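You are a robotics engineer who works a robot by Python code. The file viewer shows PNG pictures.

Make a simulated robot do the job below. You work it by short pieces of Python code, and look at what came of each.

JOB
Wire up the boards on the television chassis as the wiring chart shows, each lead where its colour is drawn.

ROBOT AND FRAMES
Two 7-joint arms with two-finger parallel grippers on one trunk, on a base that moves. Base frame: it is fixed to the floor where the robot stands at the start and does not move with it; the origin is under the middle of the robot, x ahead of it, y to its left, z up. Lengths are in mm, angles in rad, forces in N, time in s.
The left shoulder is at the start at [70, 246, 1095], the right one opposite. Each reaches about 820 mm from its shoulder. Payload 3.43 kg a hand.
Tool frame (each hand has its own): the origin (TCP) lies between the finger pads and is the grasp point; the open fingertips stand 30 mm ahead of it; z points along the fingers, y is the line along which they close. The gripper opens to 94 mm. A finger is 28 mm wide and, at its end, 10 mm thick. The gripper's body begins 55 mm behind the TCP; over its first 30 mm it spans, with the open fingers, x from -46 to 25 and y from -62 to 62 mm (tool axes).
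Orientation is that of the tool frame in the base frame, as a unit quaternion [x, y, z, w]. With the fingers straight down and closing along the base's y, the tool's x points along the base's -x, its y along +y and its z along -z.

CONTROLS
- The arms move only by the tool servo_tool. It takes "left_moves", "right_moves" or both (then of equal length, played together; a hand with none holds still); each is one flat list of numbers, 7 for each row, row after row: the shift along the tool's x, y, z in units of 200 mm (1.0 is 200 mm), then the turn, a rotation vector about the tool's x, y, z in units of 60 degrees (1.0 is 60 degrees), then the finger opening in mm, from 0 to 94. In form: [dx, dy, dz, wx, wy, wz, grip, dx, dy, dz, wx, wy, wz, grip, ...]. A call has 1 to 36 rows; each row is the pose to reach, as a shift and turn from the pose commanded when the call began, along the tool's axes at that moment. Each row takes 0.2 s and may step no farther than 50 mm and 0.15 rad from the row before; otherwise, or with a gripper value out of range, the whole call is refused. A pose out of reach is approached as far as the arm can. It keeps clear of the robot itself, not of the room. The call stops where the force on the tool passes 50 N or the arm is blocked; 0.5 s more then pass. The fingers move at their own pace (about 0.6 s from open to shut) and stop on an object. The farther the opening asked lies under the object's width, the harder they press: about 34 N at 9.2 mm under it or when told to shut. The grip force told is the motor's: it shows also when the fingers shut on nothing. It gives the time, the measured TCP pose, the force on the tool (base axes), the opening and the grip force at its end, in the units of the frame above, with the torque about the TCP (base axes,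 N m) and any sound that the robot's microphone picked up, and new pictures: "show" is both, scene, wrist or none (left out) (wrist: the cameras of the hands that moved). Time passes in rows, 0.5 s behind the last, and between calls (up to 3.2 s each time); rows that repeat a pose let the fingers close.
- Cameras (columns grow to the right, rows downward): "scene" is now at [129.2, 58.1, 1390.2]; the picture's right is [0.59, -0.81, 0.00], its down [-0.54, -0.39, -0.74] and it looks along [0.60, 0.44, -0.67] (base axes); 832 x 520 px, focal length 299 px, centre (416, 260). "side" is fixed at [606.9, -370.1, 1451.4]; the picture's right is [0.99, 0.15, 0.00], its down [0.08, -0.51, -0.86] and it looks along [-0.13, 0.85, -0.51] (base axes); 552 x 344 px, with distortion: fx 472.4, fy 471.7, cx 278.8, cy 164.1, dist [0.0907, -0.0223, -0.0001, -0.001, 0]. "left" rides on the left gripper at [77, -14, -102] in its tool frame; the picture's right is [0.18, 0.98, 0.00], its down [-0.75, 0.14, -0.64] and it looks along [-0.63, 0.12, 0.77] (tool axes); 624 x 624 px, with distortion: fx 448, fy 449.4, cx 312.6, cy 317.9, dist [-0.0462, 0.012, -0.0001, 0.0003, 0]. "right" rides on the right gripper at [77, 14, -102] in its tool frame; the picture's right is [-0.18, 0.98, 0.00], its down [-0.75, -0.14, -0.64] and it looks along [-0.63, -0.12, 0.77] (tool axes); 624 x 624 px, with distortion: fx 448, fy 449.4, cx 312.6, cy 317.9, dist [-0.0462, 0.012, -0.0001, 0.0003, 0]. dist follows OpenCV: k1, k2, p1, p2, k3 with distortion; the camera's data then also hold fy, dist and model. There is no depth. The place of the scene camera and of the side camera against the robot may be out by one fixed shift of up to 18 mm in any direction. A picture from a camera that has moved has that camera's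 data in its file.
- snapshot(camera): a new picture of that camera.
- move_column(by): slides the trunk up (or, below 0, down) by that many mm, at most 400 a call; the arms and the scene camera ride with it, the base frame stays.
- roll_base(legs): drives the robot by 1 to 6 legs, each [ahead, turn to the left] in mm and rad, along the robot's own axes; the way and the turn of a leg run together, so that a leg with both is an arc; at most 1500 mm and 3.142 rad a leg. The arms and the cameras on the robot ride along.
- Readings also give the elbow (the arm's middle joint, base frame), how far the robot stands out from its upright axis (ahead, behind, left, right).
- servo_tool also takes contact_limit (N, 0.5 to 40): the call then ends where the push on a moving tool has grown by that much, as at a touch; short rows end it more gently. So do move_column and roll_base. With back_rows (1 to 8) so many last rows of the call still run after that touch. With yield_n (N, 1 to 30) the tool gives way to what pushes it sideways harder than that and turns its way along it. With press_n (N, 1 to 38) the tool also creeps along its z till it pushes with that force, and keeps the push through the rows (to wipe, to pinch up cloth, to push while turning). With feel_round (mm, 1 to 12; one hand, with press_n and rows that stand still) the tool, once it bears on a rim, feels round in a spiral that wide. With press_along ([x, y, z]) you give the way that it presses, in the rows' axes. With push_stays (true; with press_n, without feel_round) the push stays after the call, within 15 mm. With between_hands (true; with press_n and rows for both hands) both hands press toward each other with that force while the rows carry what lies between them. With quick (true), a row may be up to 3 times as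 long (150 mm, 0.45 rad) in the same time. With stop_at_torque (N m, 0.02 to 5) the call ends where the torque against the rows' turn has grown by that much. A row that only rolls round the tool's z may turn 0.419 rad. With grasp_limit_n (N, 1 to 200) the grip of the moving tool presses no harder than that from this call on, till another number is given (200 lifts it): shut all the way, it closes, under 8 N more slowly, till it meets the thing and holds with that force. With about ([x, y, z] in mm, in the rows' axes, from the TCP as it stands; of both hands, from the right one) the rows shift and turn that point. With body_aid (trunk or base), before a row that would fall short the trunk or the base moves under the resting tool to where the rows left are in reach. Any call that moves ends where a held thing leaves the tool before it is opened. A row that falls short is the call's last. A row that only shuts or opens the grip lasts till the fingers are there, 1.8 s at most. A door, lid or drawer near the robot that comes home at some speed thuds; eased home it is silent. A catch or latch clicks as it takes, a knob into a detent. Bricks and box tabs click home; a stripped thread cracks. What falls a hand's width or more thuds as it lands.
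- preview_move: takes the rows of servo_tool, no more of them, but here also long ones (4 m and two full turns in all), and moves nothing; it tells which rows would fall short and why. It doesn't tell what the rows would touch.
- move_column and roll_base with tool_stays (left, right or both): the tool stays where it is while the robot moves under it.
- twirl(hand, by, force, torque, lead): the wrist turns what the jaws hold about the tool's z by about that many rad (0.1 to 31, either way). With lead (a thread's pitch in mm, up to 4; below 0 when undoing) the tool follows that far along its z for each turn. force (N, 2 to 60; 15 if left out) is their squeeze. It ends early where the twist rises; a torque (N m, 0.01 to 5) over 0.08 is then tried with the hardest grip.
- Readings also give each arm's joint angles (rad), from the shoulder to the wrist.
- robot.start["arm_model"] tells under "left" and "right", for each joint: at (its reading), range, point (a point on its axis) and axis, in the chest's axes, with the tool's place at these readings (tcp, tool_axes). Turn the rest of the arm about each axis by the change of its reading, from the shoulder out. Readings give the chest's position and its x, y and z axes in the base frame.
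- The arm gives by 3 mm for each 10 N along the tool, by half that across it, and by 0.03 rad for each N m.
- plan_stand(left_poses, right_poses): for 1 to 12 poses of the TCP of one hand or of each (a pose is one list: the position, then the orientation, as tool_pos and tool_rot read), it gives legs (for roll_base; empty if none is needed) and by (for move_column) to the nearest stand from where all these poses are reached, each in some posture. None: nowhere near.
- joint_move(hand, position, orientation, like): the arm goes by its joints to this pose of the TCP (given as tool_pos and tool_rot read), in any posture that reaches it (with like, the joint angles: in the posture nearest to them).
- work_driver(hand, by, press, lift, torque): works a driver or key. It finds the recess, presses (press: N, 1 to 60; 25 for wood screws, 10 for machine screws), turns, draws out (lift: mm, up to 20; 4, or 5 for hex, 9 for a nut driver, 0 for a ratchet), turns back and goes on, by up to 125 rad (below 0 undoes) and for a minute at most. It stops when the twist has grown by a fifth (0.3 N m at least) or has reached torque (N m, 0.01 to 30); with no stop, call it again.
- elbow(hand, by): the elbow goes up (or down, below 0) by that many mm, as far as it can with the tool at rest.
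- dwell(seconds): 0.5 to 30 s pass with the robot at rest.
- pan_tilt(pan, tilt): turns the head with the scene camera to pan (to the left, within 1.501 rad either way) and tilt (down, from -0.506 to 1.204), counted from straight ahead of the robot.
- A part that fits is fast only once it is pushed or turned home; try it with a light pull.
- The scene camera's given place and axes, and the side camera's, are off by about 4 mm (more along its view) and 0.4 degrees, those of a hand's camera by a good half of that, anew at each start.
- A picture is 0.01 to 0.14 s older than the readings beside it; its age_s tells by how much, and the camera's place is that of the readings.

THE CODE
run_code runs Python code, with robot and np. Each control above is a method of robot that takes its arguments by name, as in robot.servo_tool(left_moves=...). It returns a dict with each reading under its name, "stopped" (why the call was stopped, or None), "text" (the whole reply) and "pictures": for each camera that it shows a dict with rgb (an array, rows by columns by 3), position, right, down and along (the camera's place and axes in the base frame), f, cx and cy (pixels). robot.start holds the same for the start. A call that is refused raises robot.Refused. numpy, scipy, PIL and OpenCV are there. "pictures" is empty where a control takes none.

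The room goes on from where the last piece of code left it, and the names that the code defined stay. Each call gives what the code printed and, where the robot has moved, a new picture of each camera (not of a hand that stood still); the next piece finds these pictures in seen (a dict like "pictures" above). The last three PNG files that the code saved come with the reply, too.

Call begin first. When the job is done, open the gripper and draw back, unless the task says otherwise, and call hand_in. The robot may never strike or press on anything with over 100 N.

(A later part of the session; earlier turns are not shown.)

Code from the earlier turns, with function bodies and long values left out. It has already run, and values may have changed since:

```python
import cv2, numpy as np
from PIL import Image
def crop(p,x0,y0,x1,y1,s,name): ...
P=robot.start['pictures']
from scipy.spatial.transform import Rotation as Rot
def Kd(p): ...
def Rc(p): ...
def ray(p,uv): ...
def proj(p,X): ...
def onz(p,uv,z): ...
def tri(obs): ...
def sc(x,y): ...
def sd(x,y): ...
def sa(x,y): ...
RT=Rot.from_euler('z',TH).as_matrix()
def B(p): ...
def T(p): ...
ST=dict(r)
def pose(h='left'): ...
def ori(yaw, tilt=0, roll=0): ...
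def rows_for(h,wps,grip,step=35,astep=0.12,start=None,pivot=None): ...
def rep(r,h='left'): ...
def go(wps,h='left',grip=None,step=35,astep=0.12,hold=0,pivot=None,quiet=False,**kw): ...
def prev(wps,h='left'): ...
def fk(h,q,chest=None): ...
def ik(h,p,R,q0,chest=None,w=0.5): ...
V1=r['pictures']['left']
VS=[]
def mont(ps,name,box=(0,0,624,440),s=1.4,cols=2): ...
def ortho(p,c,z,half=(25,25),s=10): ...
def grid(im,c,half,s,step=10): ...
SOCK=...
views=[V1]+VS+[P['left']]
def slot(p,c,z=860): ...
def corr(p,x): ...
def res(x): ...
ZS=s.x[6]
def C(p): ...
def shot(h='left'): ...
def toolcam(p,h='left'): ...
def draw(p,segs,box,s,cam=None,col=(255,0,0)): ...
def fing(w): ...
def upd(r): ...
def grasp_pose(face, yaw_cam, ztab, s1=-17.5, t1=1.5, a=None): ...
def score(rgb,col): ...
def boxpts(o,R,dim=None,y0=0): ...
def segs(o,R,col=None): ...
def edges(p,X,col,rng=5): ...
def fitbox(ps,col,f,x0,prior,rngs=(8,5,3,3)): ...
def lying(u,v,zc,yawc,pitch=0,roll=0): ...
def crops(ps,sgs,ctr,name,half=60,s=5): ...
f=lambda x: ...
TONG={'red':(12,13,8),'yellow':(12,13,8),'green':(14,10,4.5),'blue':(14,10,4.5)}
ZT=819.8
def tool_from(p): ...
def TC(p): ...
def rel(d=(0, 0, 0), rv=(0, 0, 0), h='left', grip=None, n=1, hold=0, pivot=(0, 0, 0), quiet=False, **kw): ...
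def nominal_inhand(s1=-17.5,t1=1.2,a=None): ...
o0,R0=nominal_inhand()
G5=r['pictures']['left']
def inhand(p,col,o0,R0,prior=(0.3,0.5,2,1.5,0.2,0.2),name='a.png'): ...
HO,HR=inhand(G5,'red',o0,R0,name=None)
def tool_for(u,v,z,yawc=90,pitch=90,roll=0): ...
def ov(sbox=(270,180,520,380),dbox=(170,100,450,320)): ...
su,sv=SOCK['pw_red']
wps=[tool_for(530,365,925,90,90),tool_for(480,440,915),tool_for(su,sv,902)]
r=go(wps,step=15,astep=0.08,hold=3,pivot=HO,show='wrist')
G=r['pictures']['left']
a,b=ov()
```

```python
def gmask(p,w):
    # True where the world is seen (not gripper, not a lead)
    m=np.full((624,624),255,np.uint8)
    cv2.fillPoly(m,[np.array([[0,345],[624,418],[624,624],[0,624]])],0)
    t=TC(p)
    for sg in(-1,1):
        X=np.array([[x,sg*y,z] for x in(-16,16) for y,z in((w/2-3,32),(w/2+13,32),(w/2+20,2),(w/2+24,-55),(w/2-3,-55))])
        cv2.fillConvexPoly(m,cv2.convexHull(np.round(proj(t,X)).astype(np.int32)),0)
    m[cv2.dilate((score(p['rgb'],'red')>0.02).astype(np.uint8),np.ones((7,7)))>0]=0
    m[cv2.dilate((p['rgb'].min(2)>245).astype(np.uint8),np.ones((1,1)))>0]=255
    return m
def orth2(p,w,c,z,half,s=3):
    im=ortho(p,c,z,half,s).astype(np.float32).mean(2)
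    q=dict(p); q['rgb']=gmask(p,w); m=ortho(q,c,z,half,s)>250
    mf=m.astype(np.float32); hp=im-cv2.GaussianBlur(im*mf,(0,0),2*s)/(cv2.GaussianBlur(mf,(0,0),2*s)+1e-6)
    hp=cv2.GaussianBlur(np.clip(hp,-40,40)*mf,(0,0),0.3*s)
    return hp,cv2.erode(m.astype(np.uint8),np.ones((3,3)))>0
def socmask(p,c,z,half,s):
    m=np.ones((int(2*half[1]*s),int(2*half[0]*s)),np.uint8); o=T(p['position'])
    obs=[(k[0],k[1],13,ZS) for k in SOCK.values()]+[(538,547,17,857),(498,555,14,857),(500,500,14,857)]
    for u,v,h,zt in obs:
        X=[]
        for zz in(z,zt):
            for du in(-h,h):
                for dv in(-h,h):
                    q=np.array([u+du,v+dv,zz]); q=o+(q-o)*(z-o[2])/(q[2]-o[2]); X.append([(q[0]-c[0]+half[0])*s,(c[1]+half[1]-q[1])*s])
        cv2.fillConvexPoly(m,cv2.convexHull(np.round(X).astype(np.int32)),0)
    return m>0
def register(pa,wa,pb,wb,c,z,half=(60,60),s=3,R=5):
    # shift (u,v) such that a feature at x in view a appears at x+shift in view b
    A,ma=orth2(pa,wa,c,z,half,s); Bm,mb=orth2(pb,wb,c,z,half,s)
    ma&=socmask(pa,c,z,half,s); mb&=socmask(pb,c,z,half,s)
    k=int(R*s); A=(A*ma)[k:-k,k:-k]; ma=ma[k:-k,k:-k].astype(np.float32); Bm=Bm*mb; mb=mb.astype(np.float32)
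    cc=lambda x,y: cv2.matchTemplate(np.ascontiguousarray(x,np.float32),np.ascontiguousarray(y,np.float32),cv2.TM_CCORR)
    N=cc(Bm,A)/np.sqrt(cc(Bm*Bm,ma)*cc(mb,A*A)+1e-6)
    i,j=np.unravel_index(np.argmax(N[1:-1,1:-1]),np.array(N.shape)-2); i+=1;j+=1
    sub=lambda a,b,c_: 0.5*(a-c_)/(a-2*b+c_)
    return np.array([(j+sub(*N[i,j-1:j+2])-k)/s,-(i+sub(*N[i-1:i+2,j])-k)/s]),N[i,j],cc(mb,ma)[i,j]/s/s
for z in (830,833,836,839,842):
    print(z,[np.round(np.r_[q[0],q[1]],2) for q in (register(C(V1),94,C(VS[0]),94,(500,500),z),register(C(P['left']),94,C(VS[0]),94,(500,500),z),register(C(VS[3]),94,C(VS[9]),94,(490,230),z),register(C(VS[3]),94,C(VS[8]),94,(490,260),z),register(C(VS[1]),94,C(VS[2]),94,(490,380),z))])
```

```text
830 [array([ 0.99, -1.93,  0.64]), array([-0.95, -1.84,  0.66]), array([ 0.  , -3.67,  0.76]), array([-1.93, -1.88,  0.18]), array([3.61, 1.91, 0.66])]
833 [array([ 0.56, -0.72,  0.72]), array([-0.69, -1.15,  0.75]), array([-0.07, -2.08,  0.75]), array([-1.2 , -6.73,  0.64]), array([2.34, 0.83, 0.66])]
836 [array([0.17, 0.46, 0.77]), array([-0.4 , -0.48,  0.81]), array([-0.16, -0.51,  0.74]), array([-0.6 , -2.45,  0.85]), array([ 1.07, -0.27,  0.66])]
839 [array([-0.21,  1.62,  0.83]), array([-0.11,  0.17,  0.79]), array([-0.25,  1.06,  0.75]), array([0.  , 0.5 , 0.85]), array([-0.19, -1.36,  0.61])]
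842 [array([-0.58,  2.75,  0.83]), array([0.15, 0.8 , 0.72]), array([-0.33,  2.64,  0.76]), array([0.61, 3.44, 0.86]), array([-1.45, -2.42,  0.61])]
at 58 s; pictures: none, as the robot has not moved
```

```python
ZB=837.5; ZS=857.4
print(T(onz(C(VS[2]),(248,128),ZS)))
SOCK['speaker']=tuple(T(onz(C(VS[2]),(248,128),ZS))[:2])
REF={k:[] for k in SOCK}
for k,c in SOCK.items():
    for i,p in enumerate(views[:-1]):
        s_=slot(C(p),c,ZS)
        if s_: REF[k].append((C(p),np.array(s_[:2])))
    print(k,np.array(c),[x[1] for x in REF[k]])
def slot_now(p,k,w):
    out=[]
    for q,uv in REF[k]:
        d,n,ar=register(q,94,p,w,SOCK[k],ZB,half=(70,70)); out.append(np.r_[uv+d,n,ar])
    out=np.array(out); ok=(out[:,2]>0.45)&(out[:,3]>400)
    print(' slot est',np.round(out,2).tolist())
    return out[ok,:2].mean(0) if ok.any() else np.array(SOCK[k])
def plug_now(G):
    tp,R=tool_from(G); return T(tp+R@HO),RT.T@R@HR
def check(G,k,col,name='a.png'):
    p=C(G); sl=slot_now(p,k,ST['left_width']); o,Rp=plug_now(G)
    tip=o-Rp[:,1]*TONG[col][1]
    print(' tip',tip,'slot',sl,'need',sl-tip[:2],'axis',Rp[:,1]*57.3,'xdir',Rp[:,0]*57.3)
    hw=(7.05,5.15) if col in('red','yellow') else (8.2,3.4)
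    rect=lambda a,b,z:[B((sl[0]+i*a,sl[1]+j*b,z)) for i,j in((-1,-1),(1,-1),(1,1),(-1,1),(-1,-1))]
    c=np.round(proj(p,B(o))).astype(int); box=(c[0]-50,c[1]-50,c[0]+50,c[1]+60)
    Image.fromarray(np.hstack([draw(p,[],box,7),draw(p,[rect(*hw,ZS),rect(11,11,ZS),rect(11,11,ZB)]+segs(B(o),RT@Rp)[:12],box,7,col=(0,255,255))])).save(name)
    return sl-tip[:2],tip[2]-ZS,Rp
HO,HR=inhand(G,'red',o0,R0,name='b.png')
d,h,Rp=check(G,'pw_red','red')
r=rel((d[0],d[1],4-h),n=5,hold=3,show='wrist'); G=r['pictures']['left']
d,h,Rp=check(G,'pw_red','red')
```

```text
[410.97 342.98 857.4 ]
pw_red [458.83 548.8 ] [array([458.87, 548.71])]
pw_yel [458.38 468.52] [array([458.94, 467.78]), array([458.67, 468.98]), array([457.8 , 467.75])]
pw_no [543.3  468.03] [array([543.41, 467.54]), array([543.2 , 467.86])]
lamp [518.22 388.2 ] [array([518.5 , 388.28]), array([518.41, 388.77]), array([518.06, 387.57]), array([517.96, 387.88]), array([517.8 , 388.53]), array([518.52, 387.92])]
timing [584.85 393.22] [array([585.13, 393.05]), array([585.07, 393.67]), array([584.47, 392.57]), array([584.64, 393.79])]
m_yel [468.63 308.71] [array([468.46, 308.45]), array([468.73, 308.76]), array([468.18, 308.78]), array([469.12, 308.49]), array([469.02, 308.88])]
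m_grn [528.29 253.51] [array([528.71, 253.61]), array([527.43, 252.4 ]), array([528.44, 253.76])]
m_no [527.94 190.  ] [array([528.03, 190.44])]
m_blue [463.7  189.76] [array([464.09, 189.35]), array([463.92, 190.62])]
speaker [410.97 342.98] [array([411.01, 343.25]), array([411.85, 343.45])]
red fit [ 0.43 -0.65  0.17 -0.29 -0.04  0.06] n [39] rms 0.84
 slot est [[456.6, 549.68, 0.76, 4990.44]]
 tip [458.22 548.15 888.13] slot [456.6  549.68] need [-1.62  1.52] axis [-0.03  0.06 57.3 ] xdir [57.3   0.02  0.03]
left stop: None | uvz [457.09 522.97 905.8 ] | F [0.11 0.59 0.  ] w 16.9 gf 33.7 q [ 2.58  0.24 -0.57  2.02 -1.1  -0.68 -0.67] elb [ 293.75  283.46 1318.6 ]
   > left joints allow a turn about the tool's z of: [2.443, -5.411]
 slot est [[457.84, 550.59, 0.77, 5604.78]]
 tip [456.88 549.4  862.8 ] slot [457.84 550.59] need [0.96 1.19] axis [-0.   -0.04 57.3 ] xdir [57.3   0.03  0.  ]
at 60 s; pictures: scene, left, side, b.png, a.png
```

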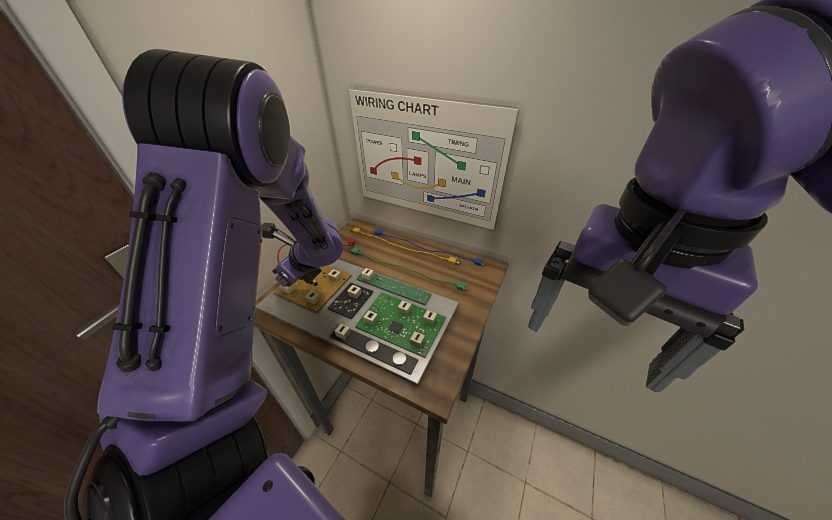

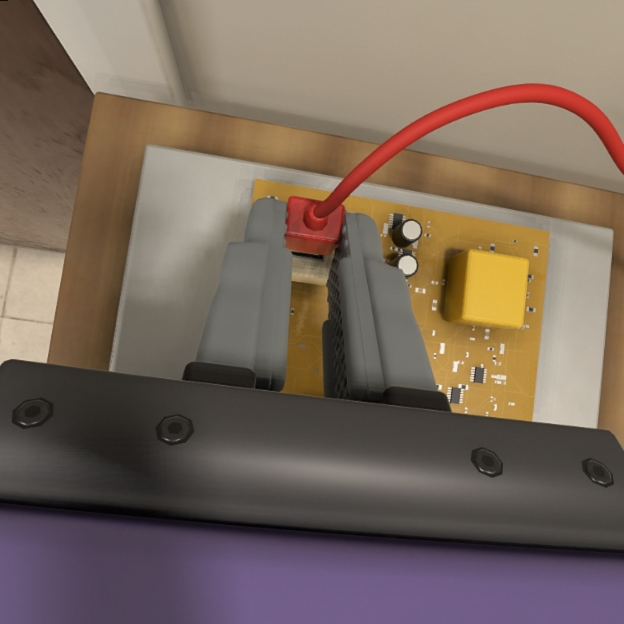

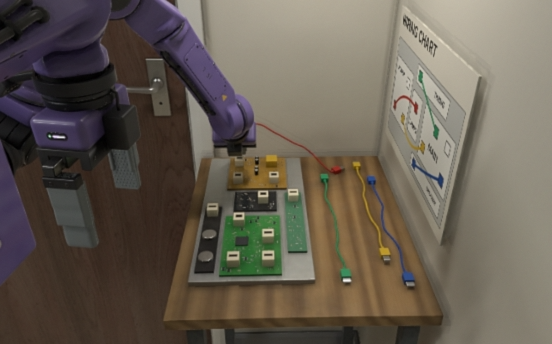

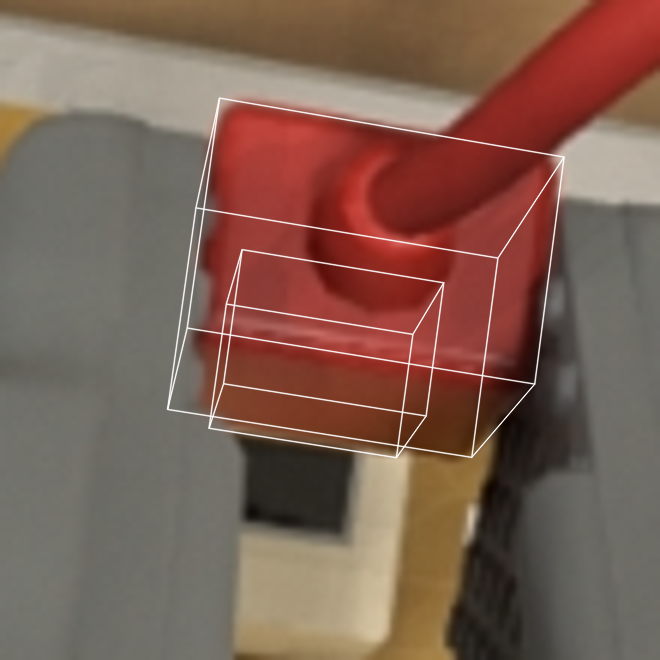

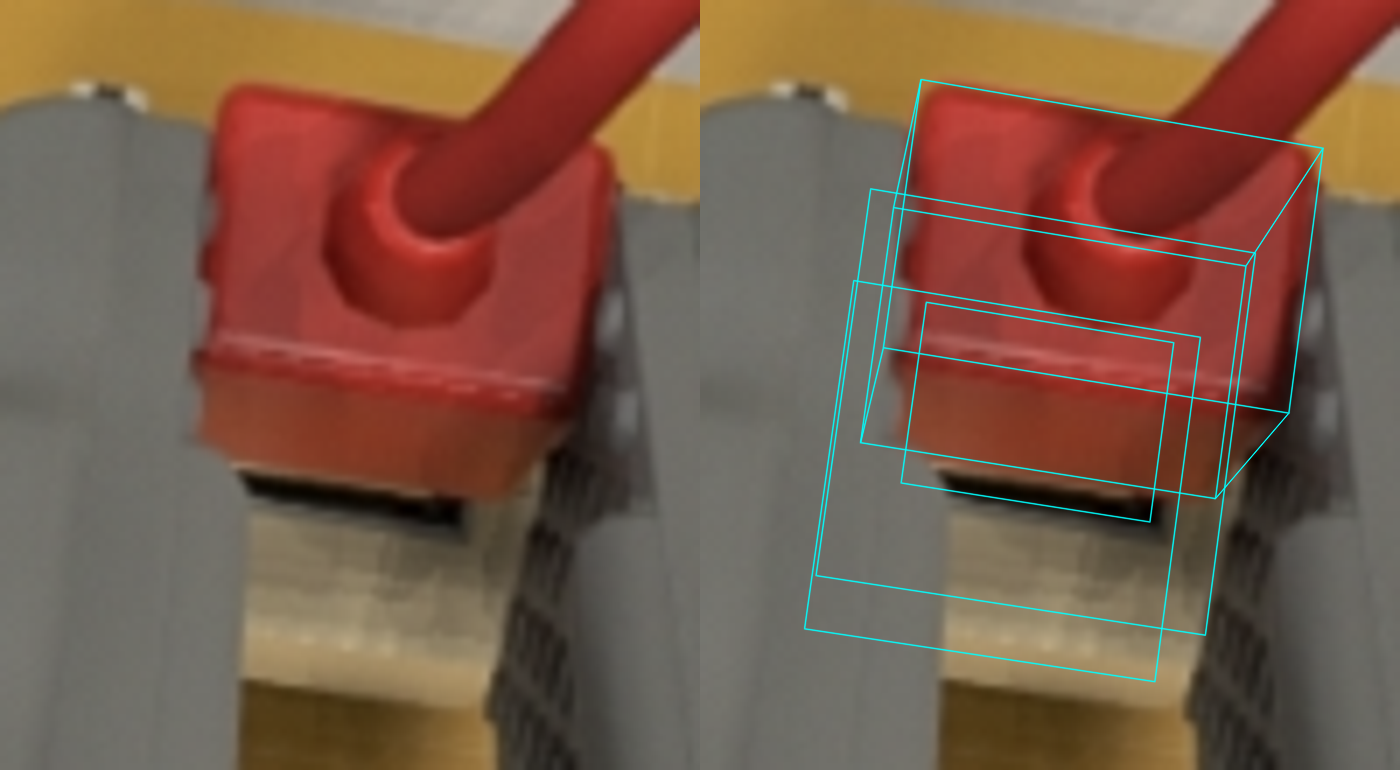

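```python
def rectview(G,k,col,name='a.png'):
    p=C(G); o,Rp=plug_now(G); tip=o-Rp[:,1]*TONG[col][1]; s=25; half=(14,14)
    im=ortho(p,tip[:2],ZS,half,s); im=np.clip(im*(230/np.percentile(im,98)),0,255).astype(np.uint8); im2=im.copy()
    hw=(7.05,5.15) if col in('red','yellow') else (8.2,3.4)
    for a,b in (hw,(hw[0]-.8,hw[1]-.8),(11,11)):
        cv2.rectangle(im2,(int((14-a)*s),int((14-b)*s)),(int((14+a)*s),int((14+b)*s)),(0,255,255),1)
    Image.fromarray(np.hstack([im,im2])).save(name); print('tip',tip)
rectview(G,'pw_red','red')
q,uv=REF['pw_red'][0]
A=ortho(q,SOCK['pw_red'],ZB,(80,70),5); Bm=ortho(C(G),SOCK['pw_red'],ZB,(80,70),5)
Image.fromarray(np.hstack([np.dstack([A[...,1],Bm[...,1],Bm[...,1]]),ortho(q,uv,ZS,(14,14),25)])).save('b.png')
```

```text
tip [456.88 549.4  862.8 ]
at 60 s; pictures: a.png, b.png
```

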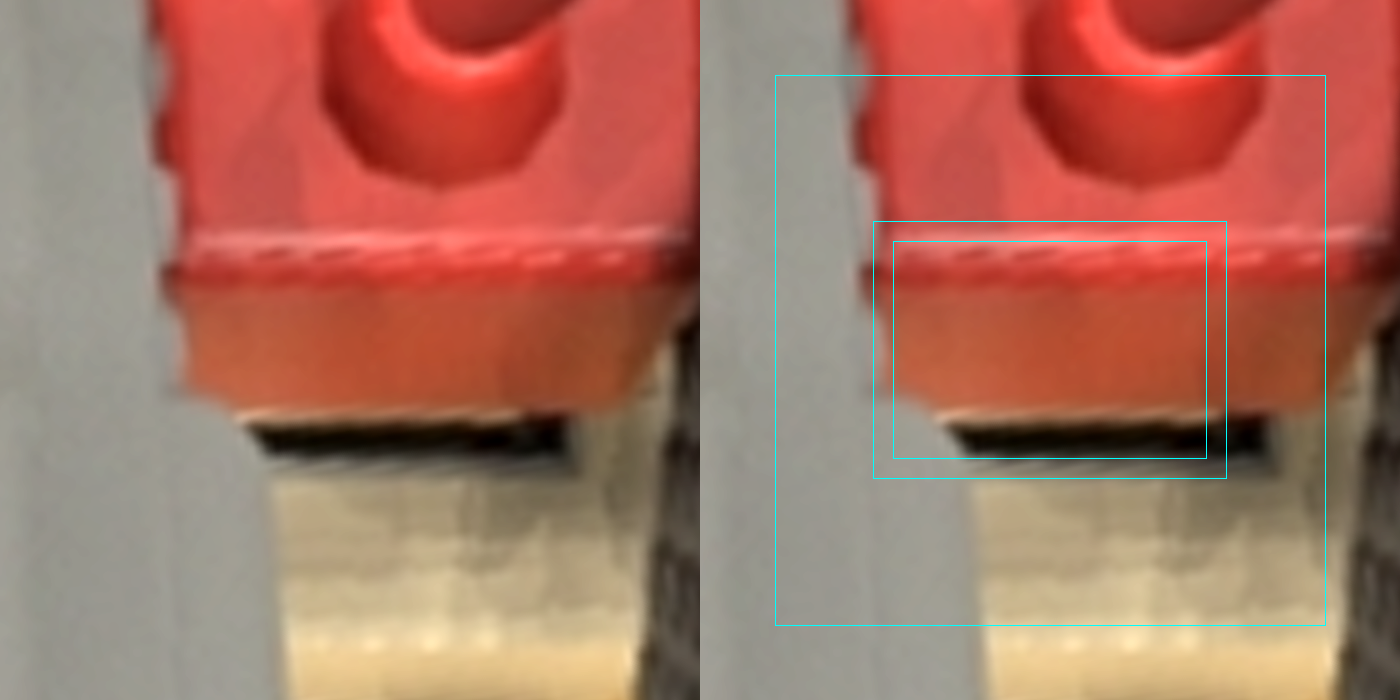

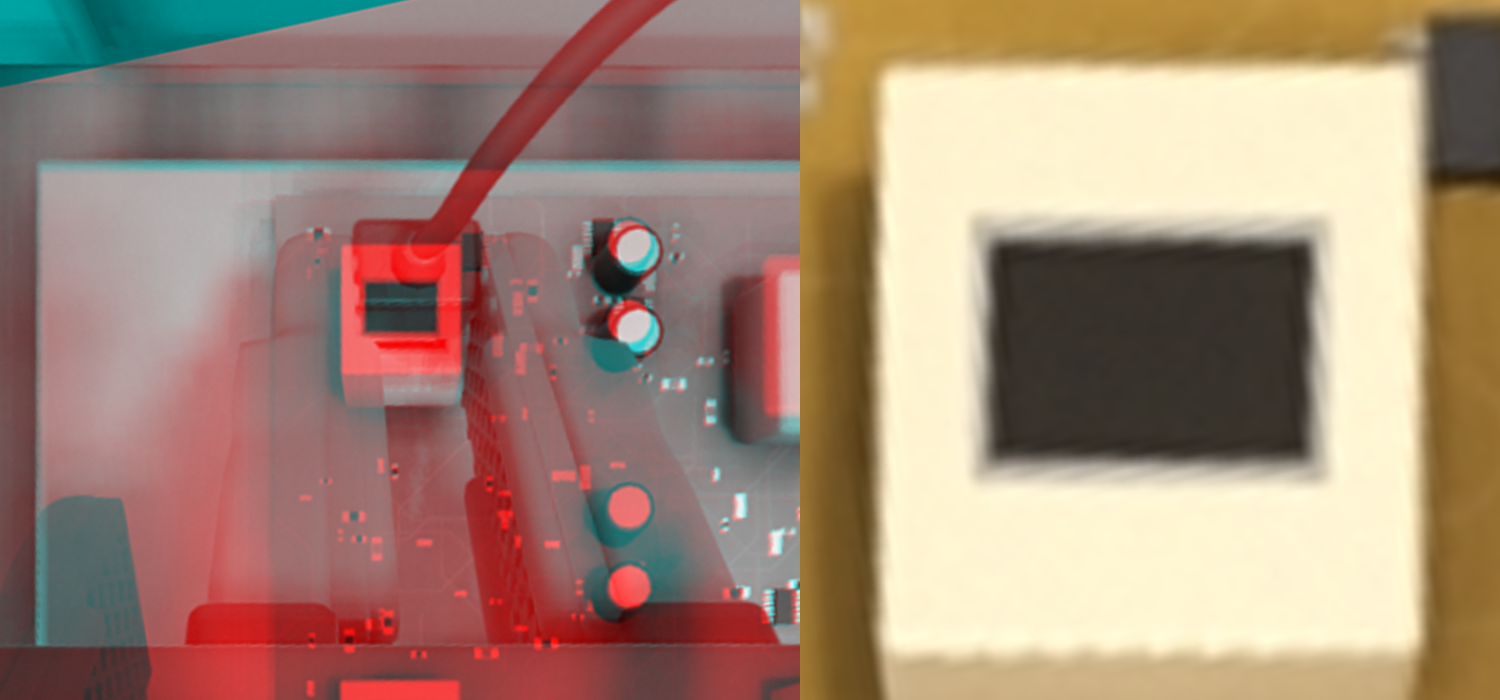

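```python
r=rel((1.9,0,-1.5),n=1,hold=4,show='wrist'); G=r['pictures']['left']
rectview(G,'pw_red','red')
```

```text
left stop: None | uvz [458.24 524.9  902.9 ] | F [ 0.13  0.18 -0.9 ] w 16.9 gf 34.3 q [ 2.57  0.24 -0.56  2.01 -1.1  -0.68 -0.67] elb [ 296.86  282.71 1314.9 ]
   > left joints allow a turn about the tool's z of: [2.443, -5.411]
tip [457.44 550.44 860.8 ]
at 61 s; pictures: scene, side, a.png
```

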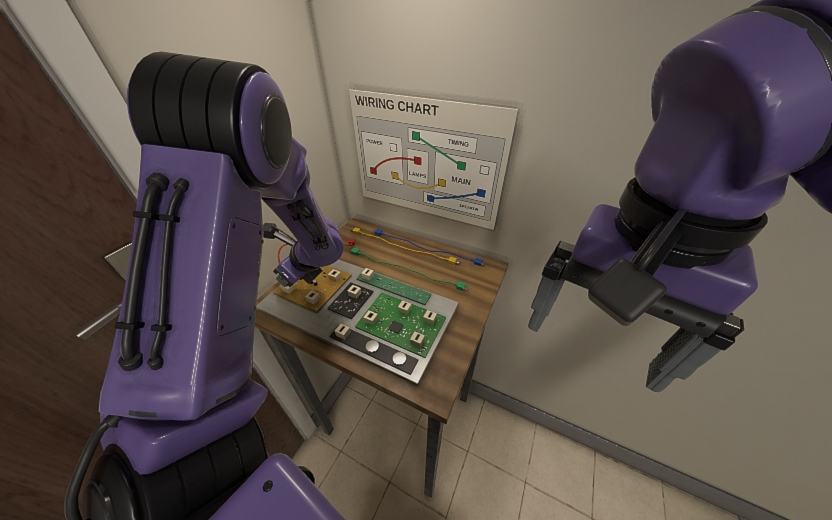

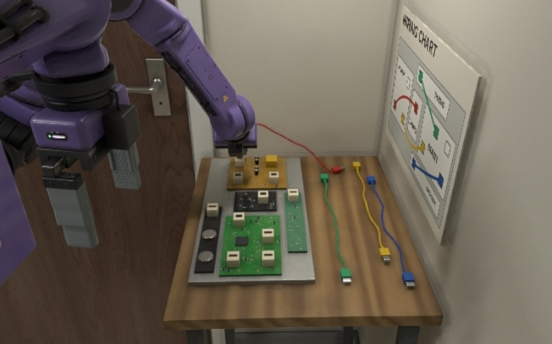

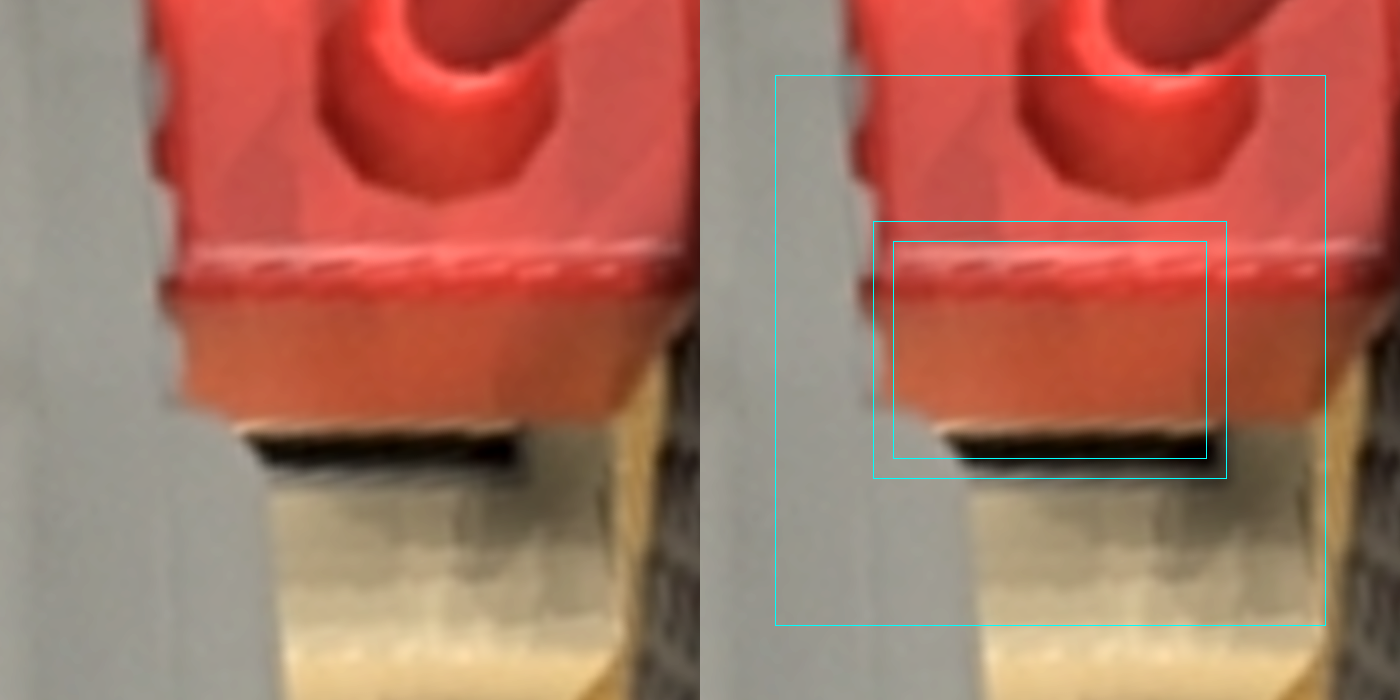

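```python
def depth(r):
    G=r['pictures']['left']; o,_=plug_now(G); p,R=pose(); o2=T(p+R@HO)
    print('  face above socket: cam %.1f  reading %.1f'%(o[2]-ZS,o2[2]-ZS),'torque',T(ST['left_wrist_torque'])); return G
r=rel((0.2,-0.3,0),quiet=True)
r=rel((0,0,-16),n=16,contact_limit=6,show='wrist'); G=depth(r)
```

```text
left stop: stopped in row 16 (left hand): the force on the tool changed by as much as was asked; the commanded pose now lies on the row's line, as far along as the tool got | uvz [459.73 524.13 892.1 ] | F [ 0.06 -0.21  0.2 ] w 16.9 gf 33.3 q [ 2.52  0.24 -0.56  2.   -1.14 -0.67 -0.62] elb [ 305.08  280.94 1307.9 ]
   > left joints allow a turn about the tool's z of: [2.618, -5.411]
   > stopped in row 16 (left hand): the force on the tool changed by as much as was asked; the commanded pose now lies on the row's line, as far along as the tool got
  face above socket: cam 4.2  reading 4.5 torque [ 0.03  0.   -0.01]
at 65 s; pictures: scene, left, side
```

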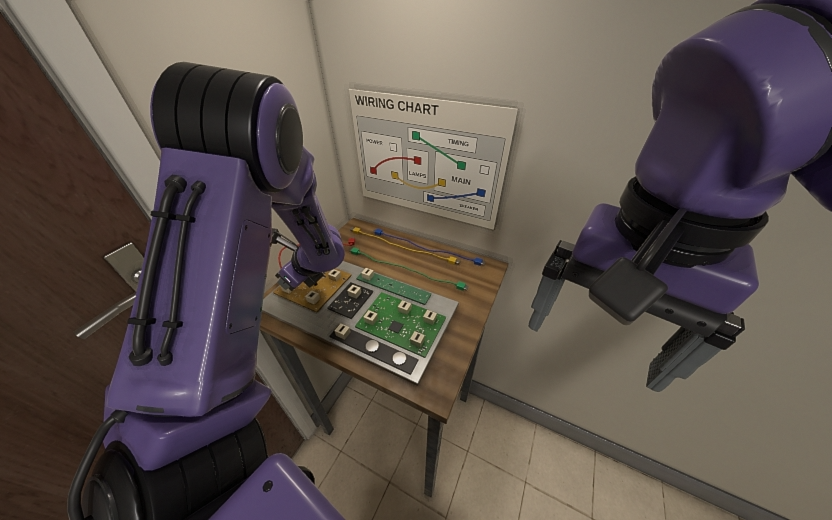

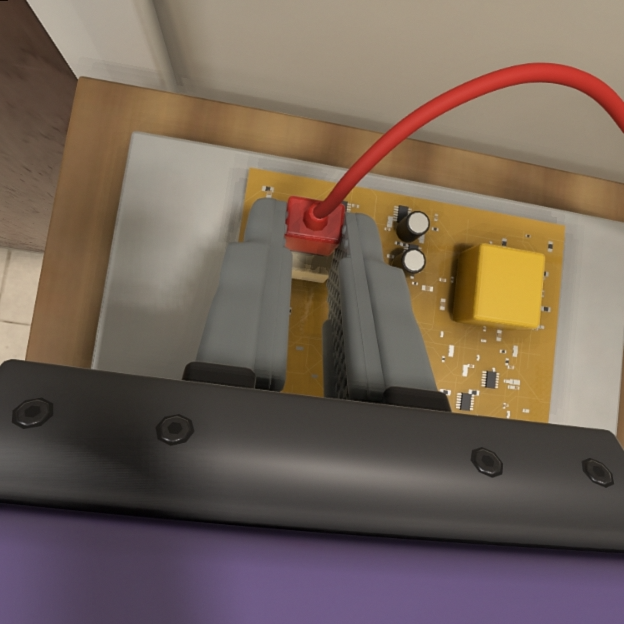

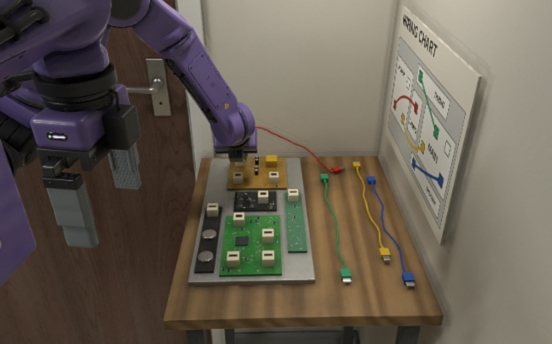

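```python
def push(step=1.5,nmax=8,fmax=22):
    for i in range(nmax):
        r=rel((0,0,-step),hold=2,quiet=True,show='wrist'); F=T(ST['left_wrist_force'])
        print(i,'F',F,r['stopped'],[l for l in r['text'].split('\n') if 'sound' in l or 'click' in l or 'heard' in l],end=''); G=depth(r)
        if F[2]>fmax or r['stopped']: break
    return G
G=push(nmax=7,fmax=18)
inhand(G,'red',o0,R0,name='b.png'); rectview(G,'pw_red','red')
```

```text
0 F [-0.54  0.4   3.2 ] None []  face above socket: cam 3.9  reading 4.3 torque [0.12 0.02 0.05]
1 F [-0.35  1.48  5.5 ] None []  face above socket: cam 3.4  reading 4.1 torque [0.21 0.06 0.05]
2 F [-1.01  1.19  8.9 ] None []  face above socket: cam 2.9  reading 3.4 torque [0.24 0.06 0.  ]
3 F [-0.49  0.7  10.2 ] None []  face above socket: cam 2.7  reading 1.9 torque [ 0.29 -0.02  0.  ]
4 F [ 0.19  1.08 11.6 ] None []  face above socket: cam 1.6  reading 2.2 torque [ 0.35  0.01 -0.02]
5 F [-0.09 -0.49  8.2 ] None ['heard: snap']  face above socket: cam -0.6  reading -2.2 torque [ 0.19 -0.04  0.01]
6 F [-1.11  0.6  11.4 ] None []  face above socket: cam -1.2  reading -3.3 torque [ 0.28 -0.03  0.02]
red fit [ 0.28 -0.42  0.23 -0.54 -0.07  0.  ] n [37] rms 0.86
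tip [458.43 550.04 843.24]
at 70 s; pictures: scene, left, side, b.png, a.png
```

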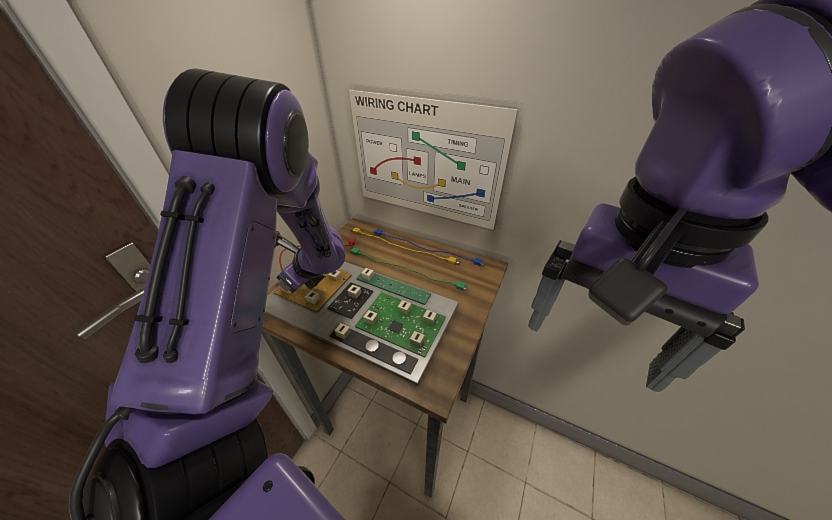

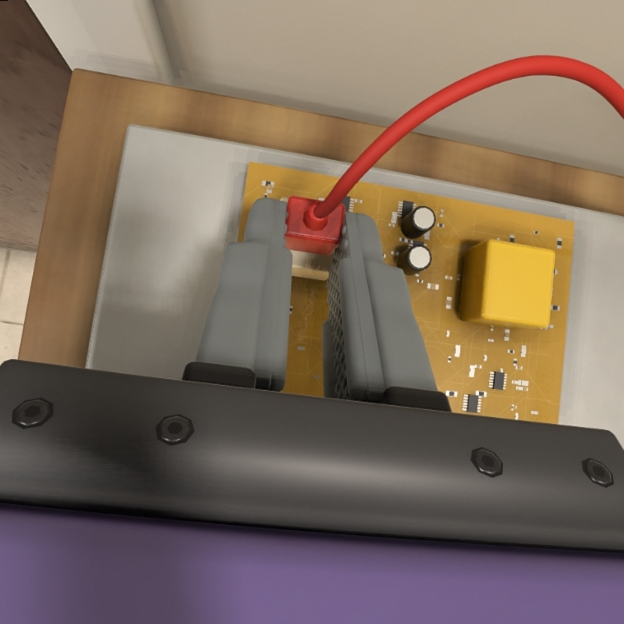

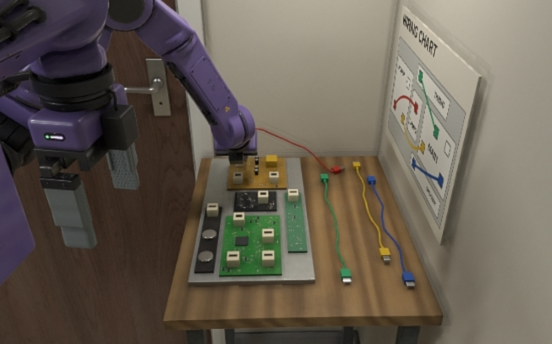

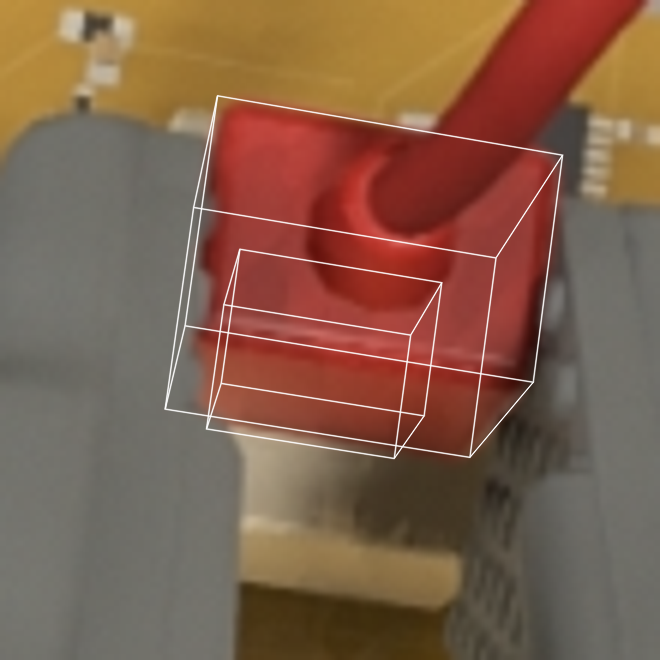

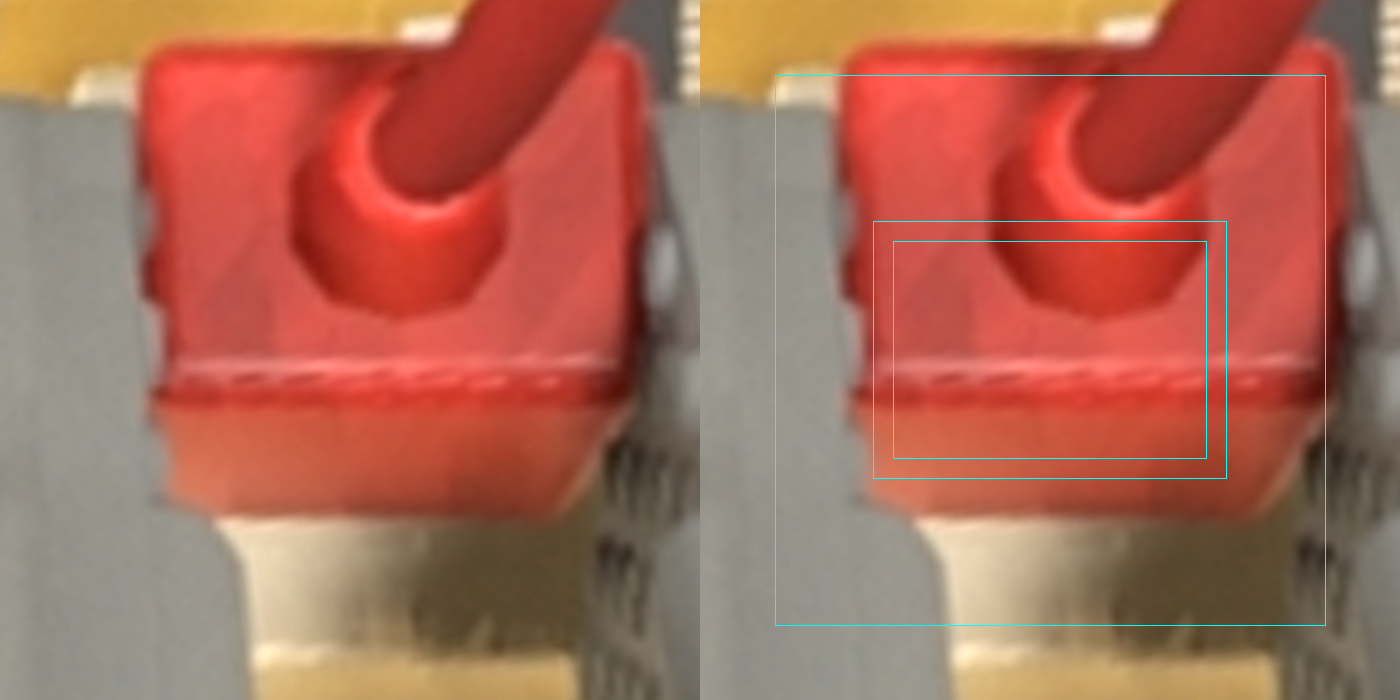

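```python
def pulltest(target=-3):
    for i in range(8):
        Fz=T(ST['left_wrist_force'])[2]
        if Fz<target+0.7: break
        r=rel((0,0,min(4,max(0.7,(Fz-target)*0.35))),hold=2,quiet=True,show='wrist')
        print('pull F',T(ST['left_wrist_force']),[l for l in r['text'].split('\n') if 'heard' in l],end=''); depth(r)
    Fz=T(ST['left_wrist_force'])[2]
    r=rel((0,0,(Fz-1.5)*0.4),hold=2,quiet=True,show='wrist'); print('relax F',T(ST['left_wrist_force']),end=''); return depth(r)
G=push(nmax=1)
G=pulltest()
r=rel(grip=36,hold=4,show='wrist')
p,R=pose()
r=go([(p+B((0,-30,30)),R),(p+B((0,-50,80)),R)],step=15,hold=2,show='wrist')
a,b=ov()
```

```text
0 F [ 0.42  0.64 12.7 ] None []  face above socket: cam -1.1  reading -3.3 torque [0.27 0.02 0.  ]
pull F [-0.42 -1.24  5.1 ] []  face above socket: cam -1.6  reading -3.3 torque [ 0.15 -0.05  0.  ]
pull F [ 0.84 -1.57 -0.2 ] []  face above socket: cam -1.2  reading -3.2 torque [-0.03 -0.06 -0.05]
pull F [-0.34 -2.48 -5.3 ] []  face above socket: cam -2.1  reading -2.8 torque [-0.16 -0.03 -0.01]
relax F [ 0.06 -0.82  2.7 ]  face above socket: cam -3.3  reading -2.7 torque [-0.01  0.03  0.  ]
left stop: None | uvz [460.17 523.74 882.9 ] | F [ 0.89  0.45 -0.5 ] w 35.8 gf 0.0 q [ 2.5   0.25 -0.56  1.99 -1.14 -0.65 -0.62] elb [ 310.11  284.11 1301.8 ]
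   > left joints allow a turn about the tool's z of: [2.618, -5.411]
left stop: None | uvz [458.51 473.86 964.3 ] | F [-0.53 -0.72  0.  ] w 35.8 gf 0.1 q [ 2.77  0.15 -0.47  2.09 -0.9  -0.88 -0.76] elb [ 243.58  260.08 1349.7 ]
   > left joints allow a turn about the tool's z of: [2.443, -2.443]
at 77 s; pictures: scene, left, side, b.png, c.png
```

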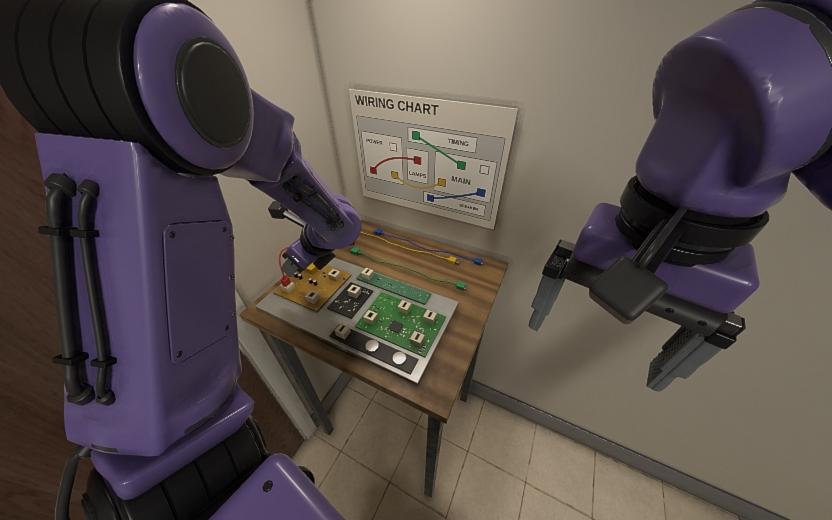

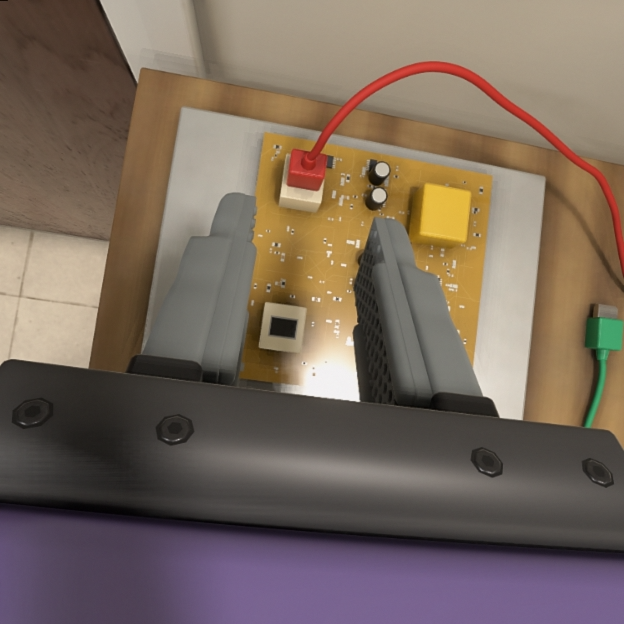

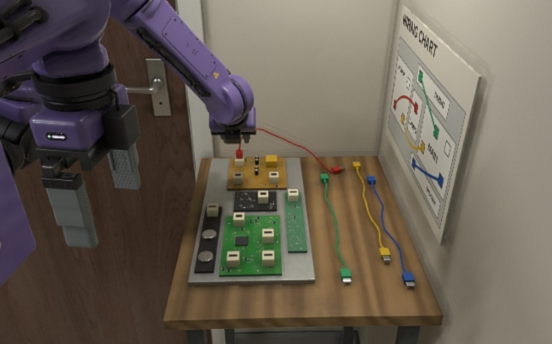

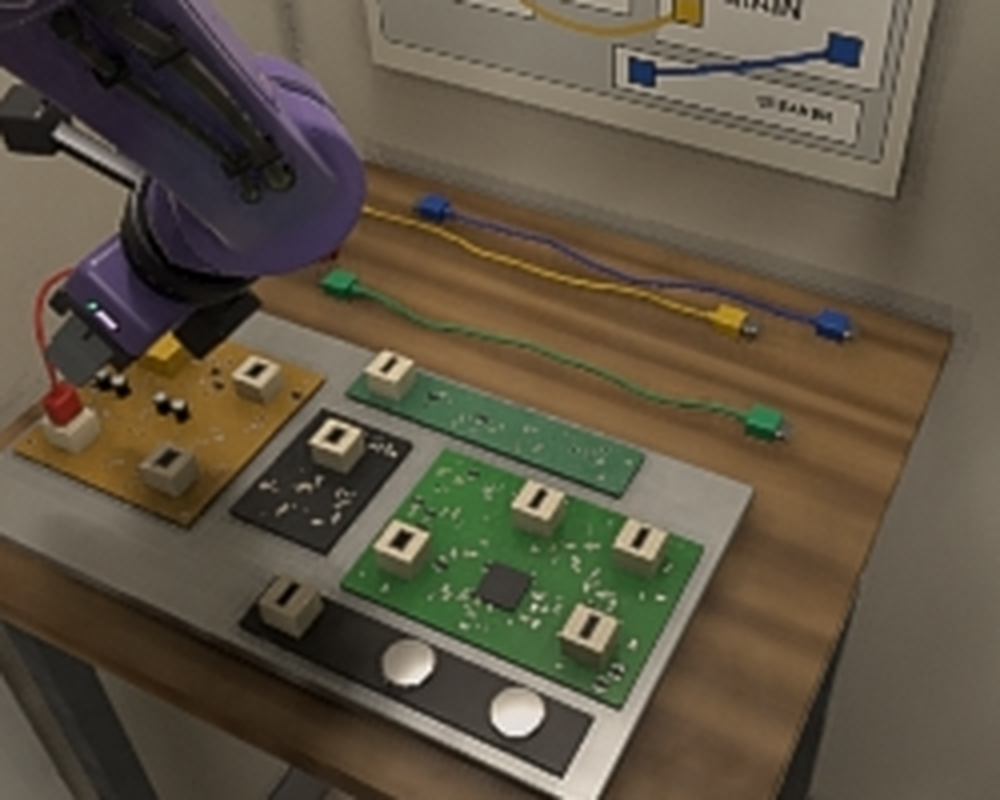

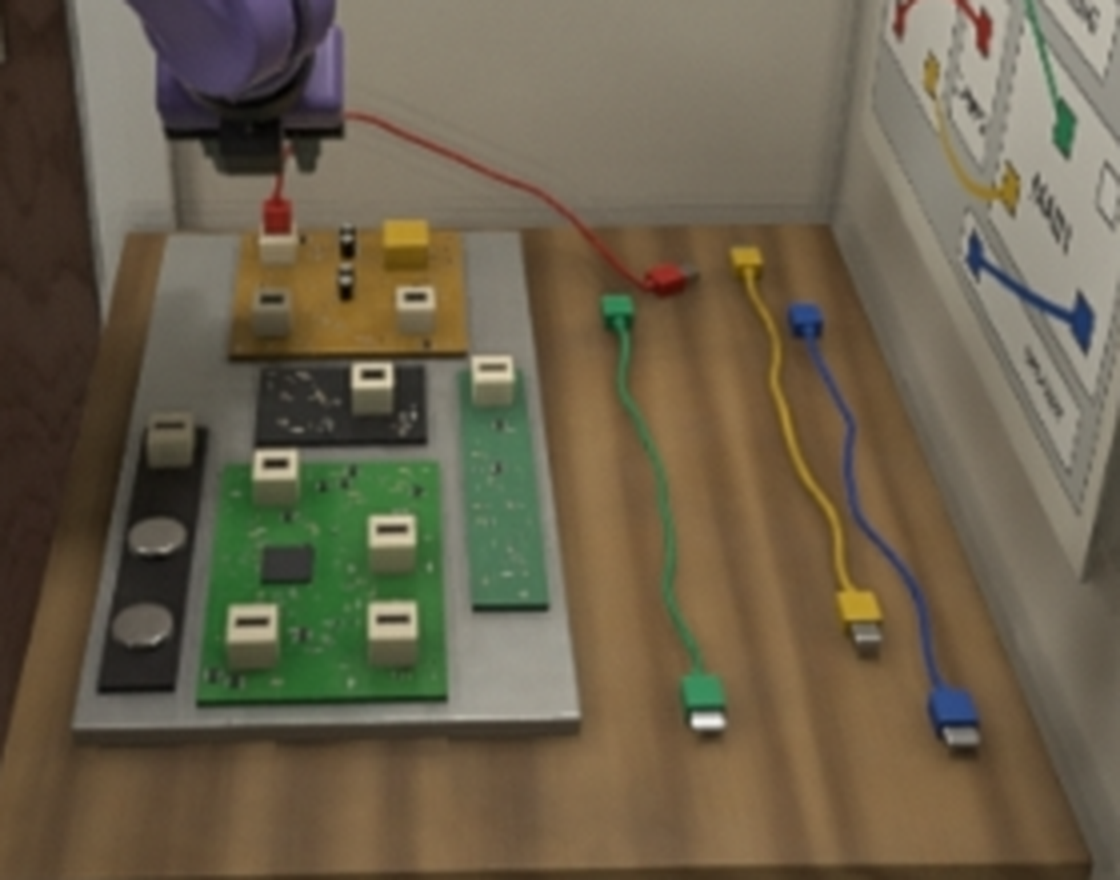

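```python
def fit_lying(ps,col,x0,prior=(5,5,8),name='a.png',zc=825.8,rngs=(10,6,4,3)):
    x=fitbox(ps,col,lambda x: boxpts(*lying(x[0],x[1],zc,x[2])),x0,prior,rngs=rngs)
    o,R=lying(x[0],x[1],zc,x[2])
    if name: crops(ps,segs(o,R,col),o,name,half=55,s=5)
    return x
print(T(onz(C(VS[4]),proj(VS[4],B((753.2,209.5,834))),831.8)))
yR=np.array([755.3,209.8,90])
def grasp_for(x,dyaw=0,**kw):
    # keep the plug body's middle in place while the hand is swung by dyaw
    e=lambda a: np.array([np.cos(np.radians(a)),np.sin(np.radians(a))])
    face=np.array(x[:2])+12*e(x[2])-12*e(x[2]+dyaw)
    return grasp_pose(face,x[2]+dyaw,ZT,**kw)
gp,gR=grasp_for(yR,16)
wps=[(B((560,330,990)),ori(90,15)),(B((700,230,940)),ori(106,-30)),(gp+[0,0,35],gR)]
prev(wps)
r=go(wps,grip=31,hold=3,show='wrist'); G0=r['pictures']['left']
yR2=fit_lying([C(G0)],'yellow',yR)
a,b=ov()
```

```text
[755.53 210.21 831.8 ]
every row is in reach
left stop: None | uvz [749.77 239.98 889.  ] | F [-0.74 -0.17 -0.4 ] w 30.9 gf 0.1 q [ 1.64  0.57  0.68  0.46  0.54 -1.48 -1.23] elb [ 389.61  323.91 1090.1 ]
   > left joints allow a turn about the tool's z of: [1.745, -4.189]
yellow fit [756.03 209.26  93.64] n [49] rms 0.78
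at 81 s; pictures: scene, left, side, a.png, b.png, c.png
```

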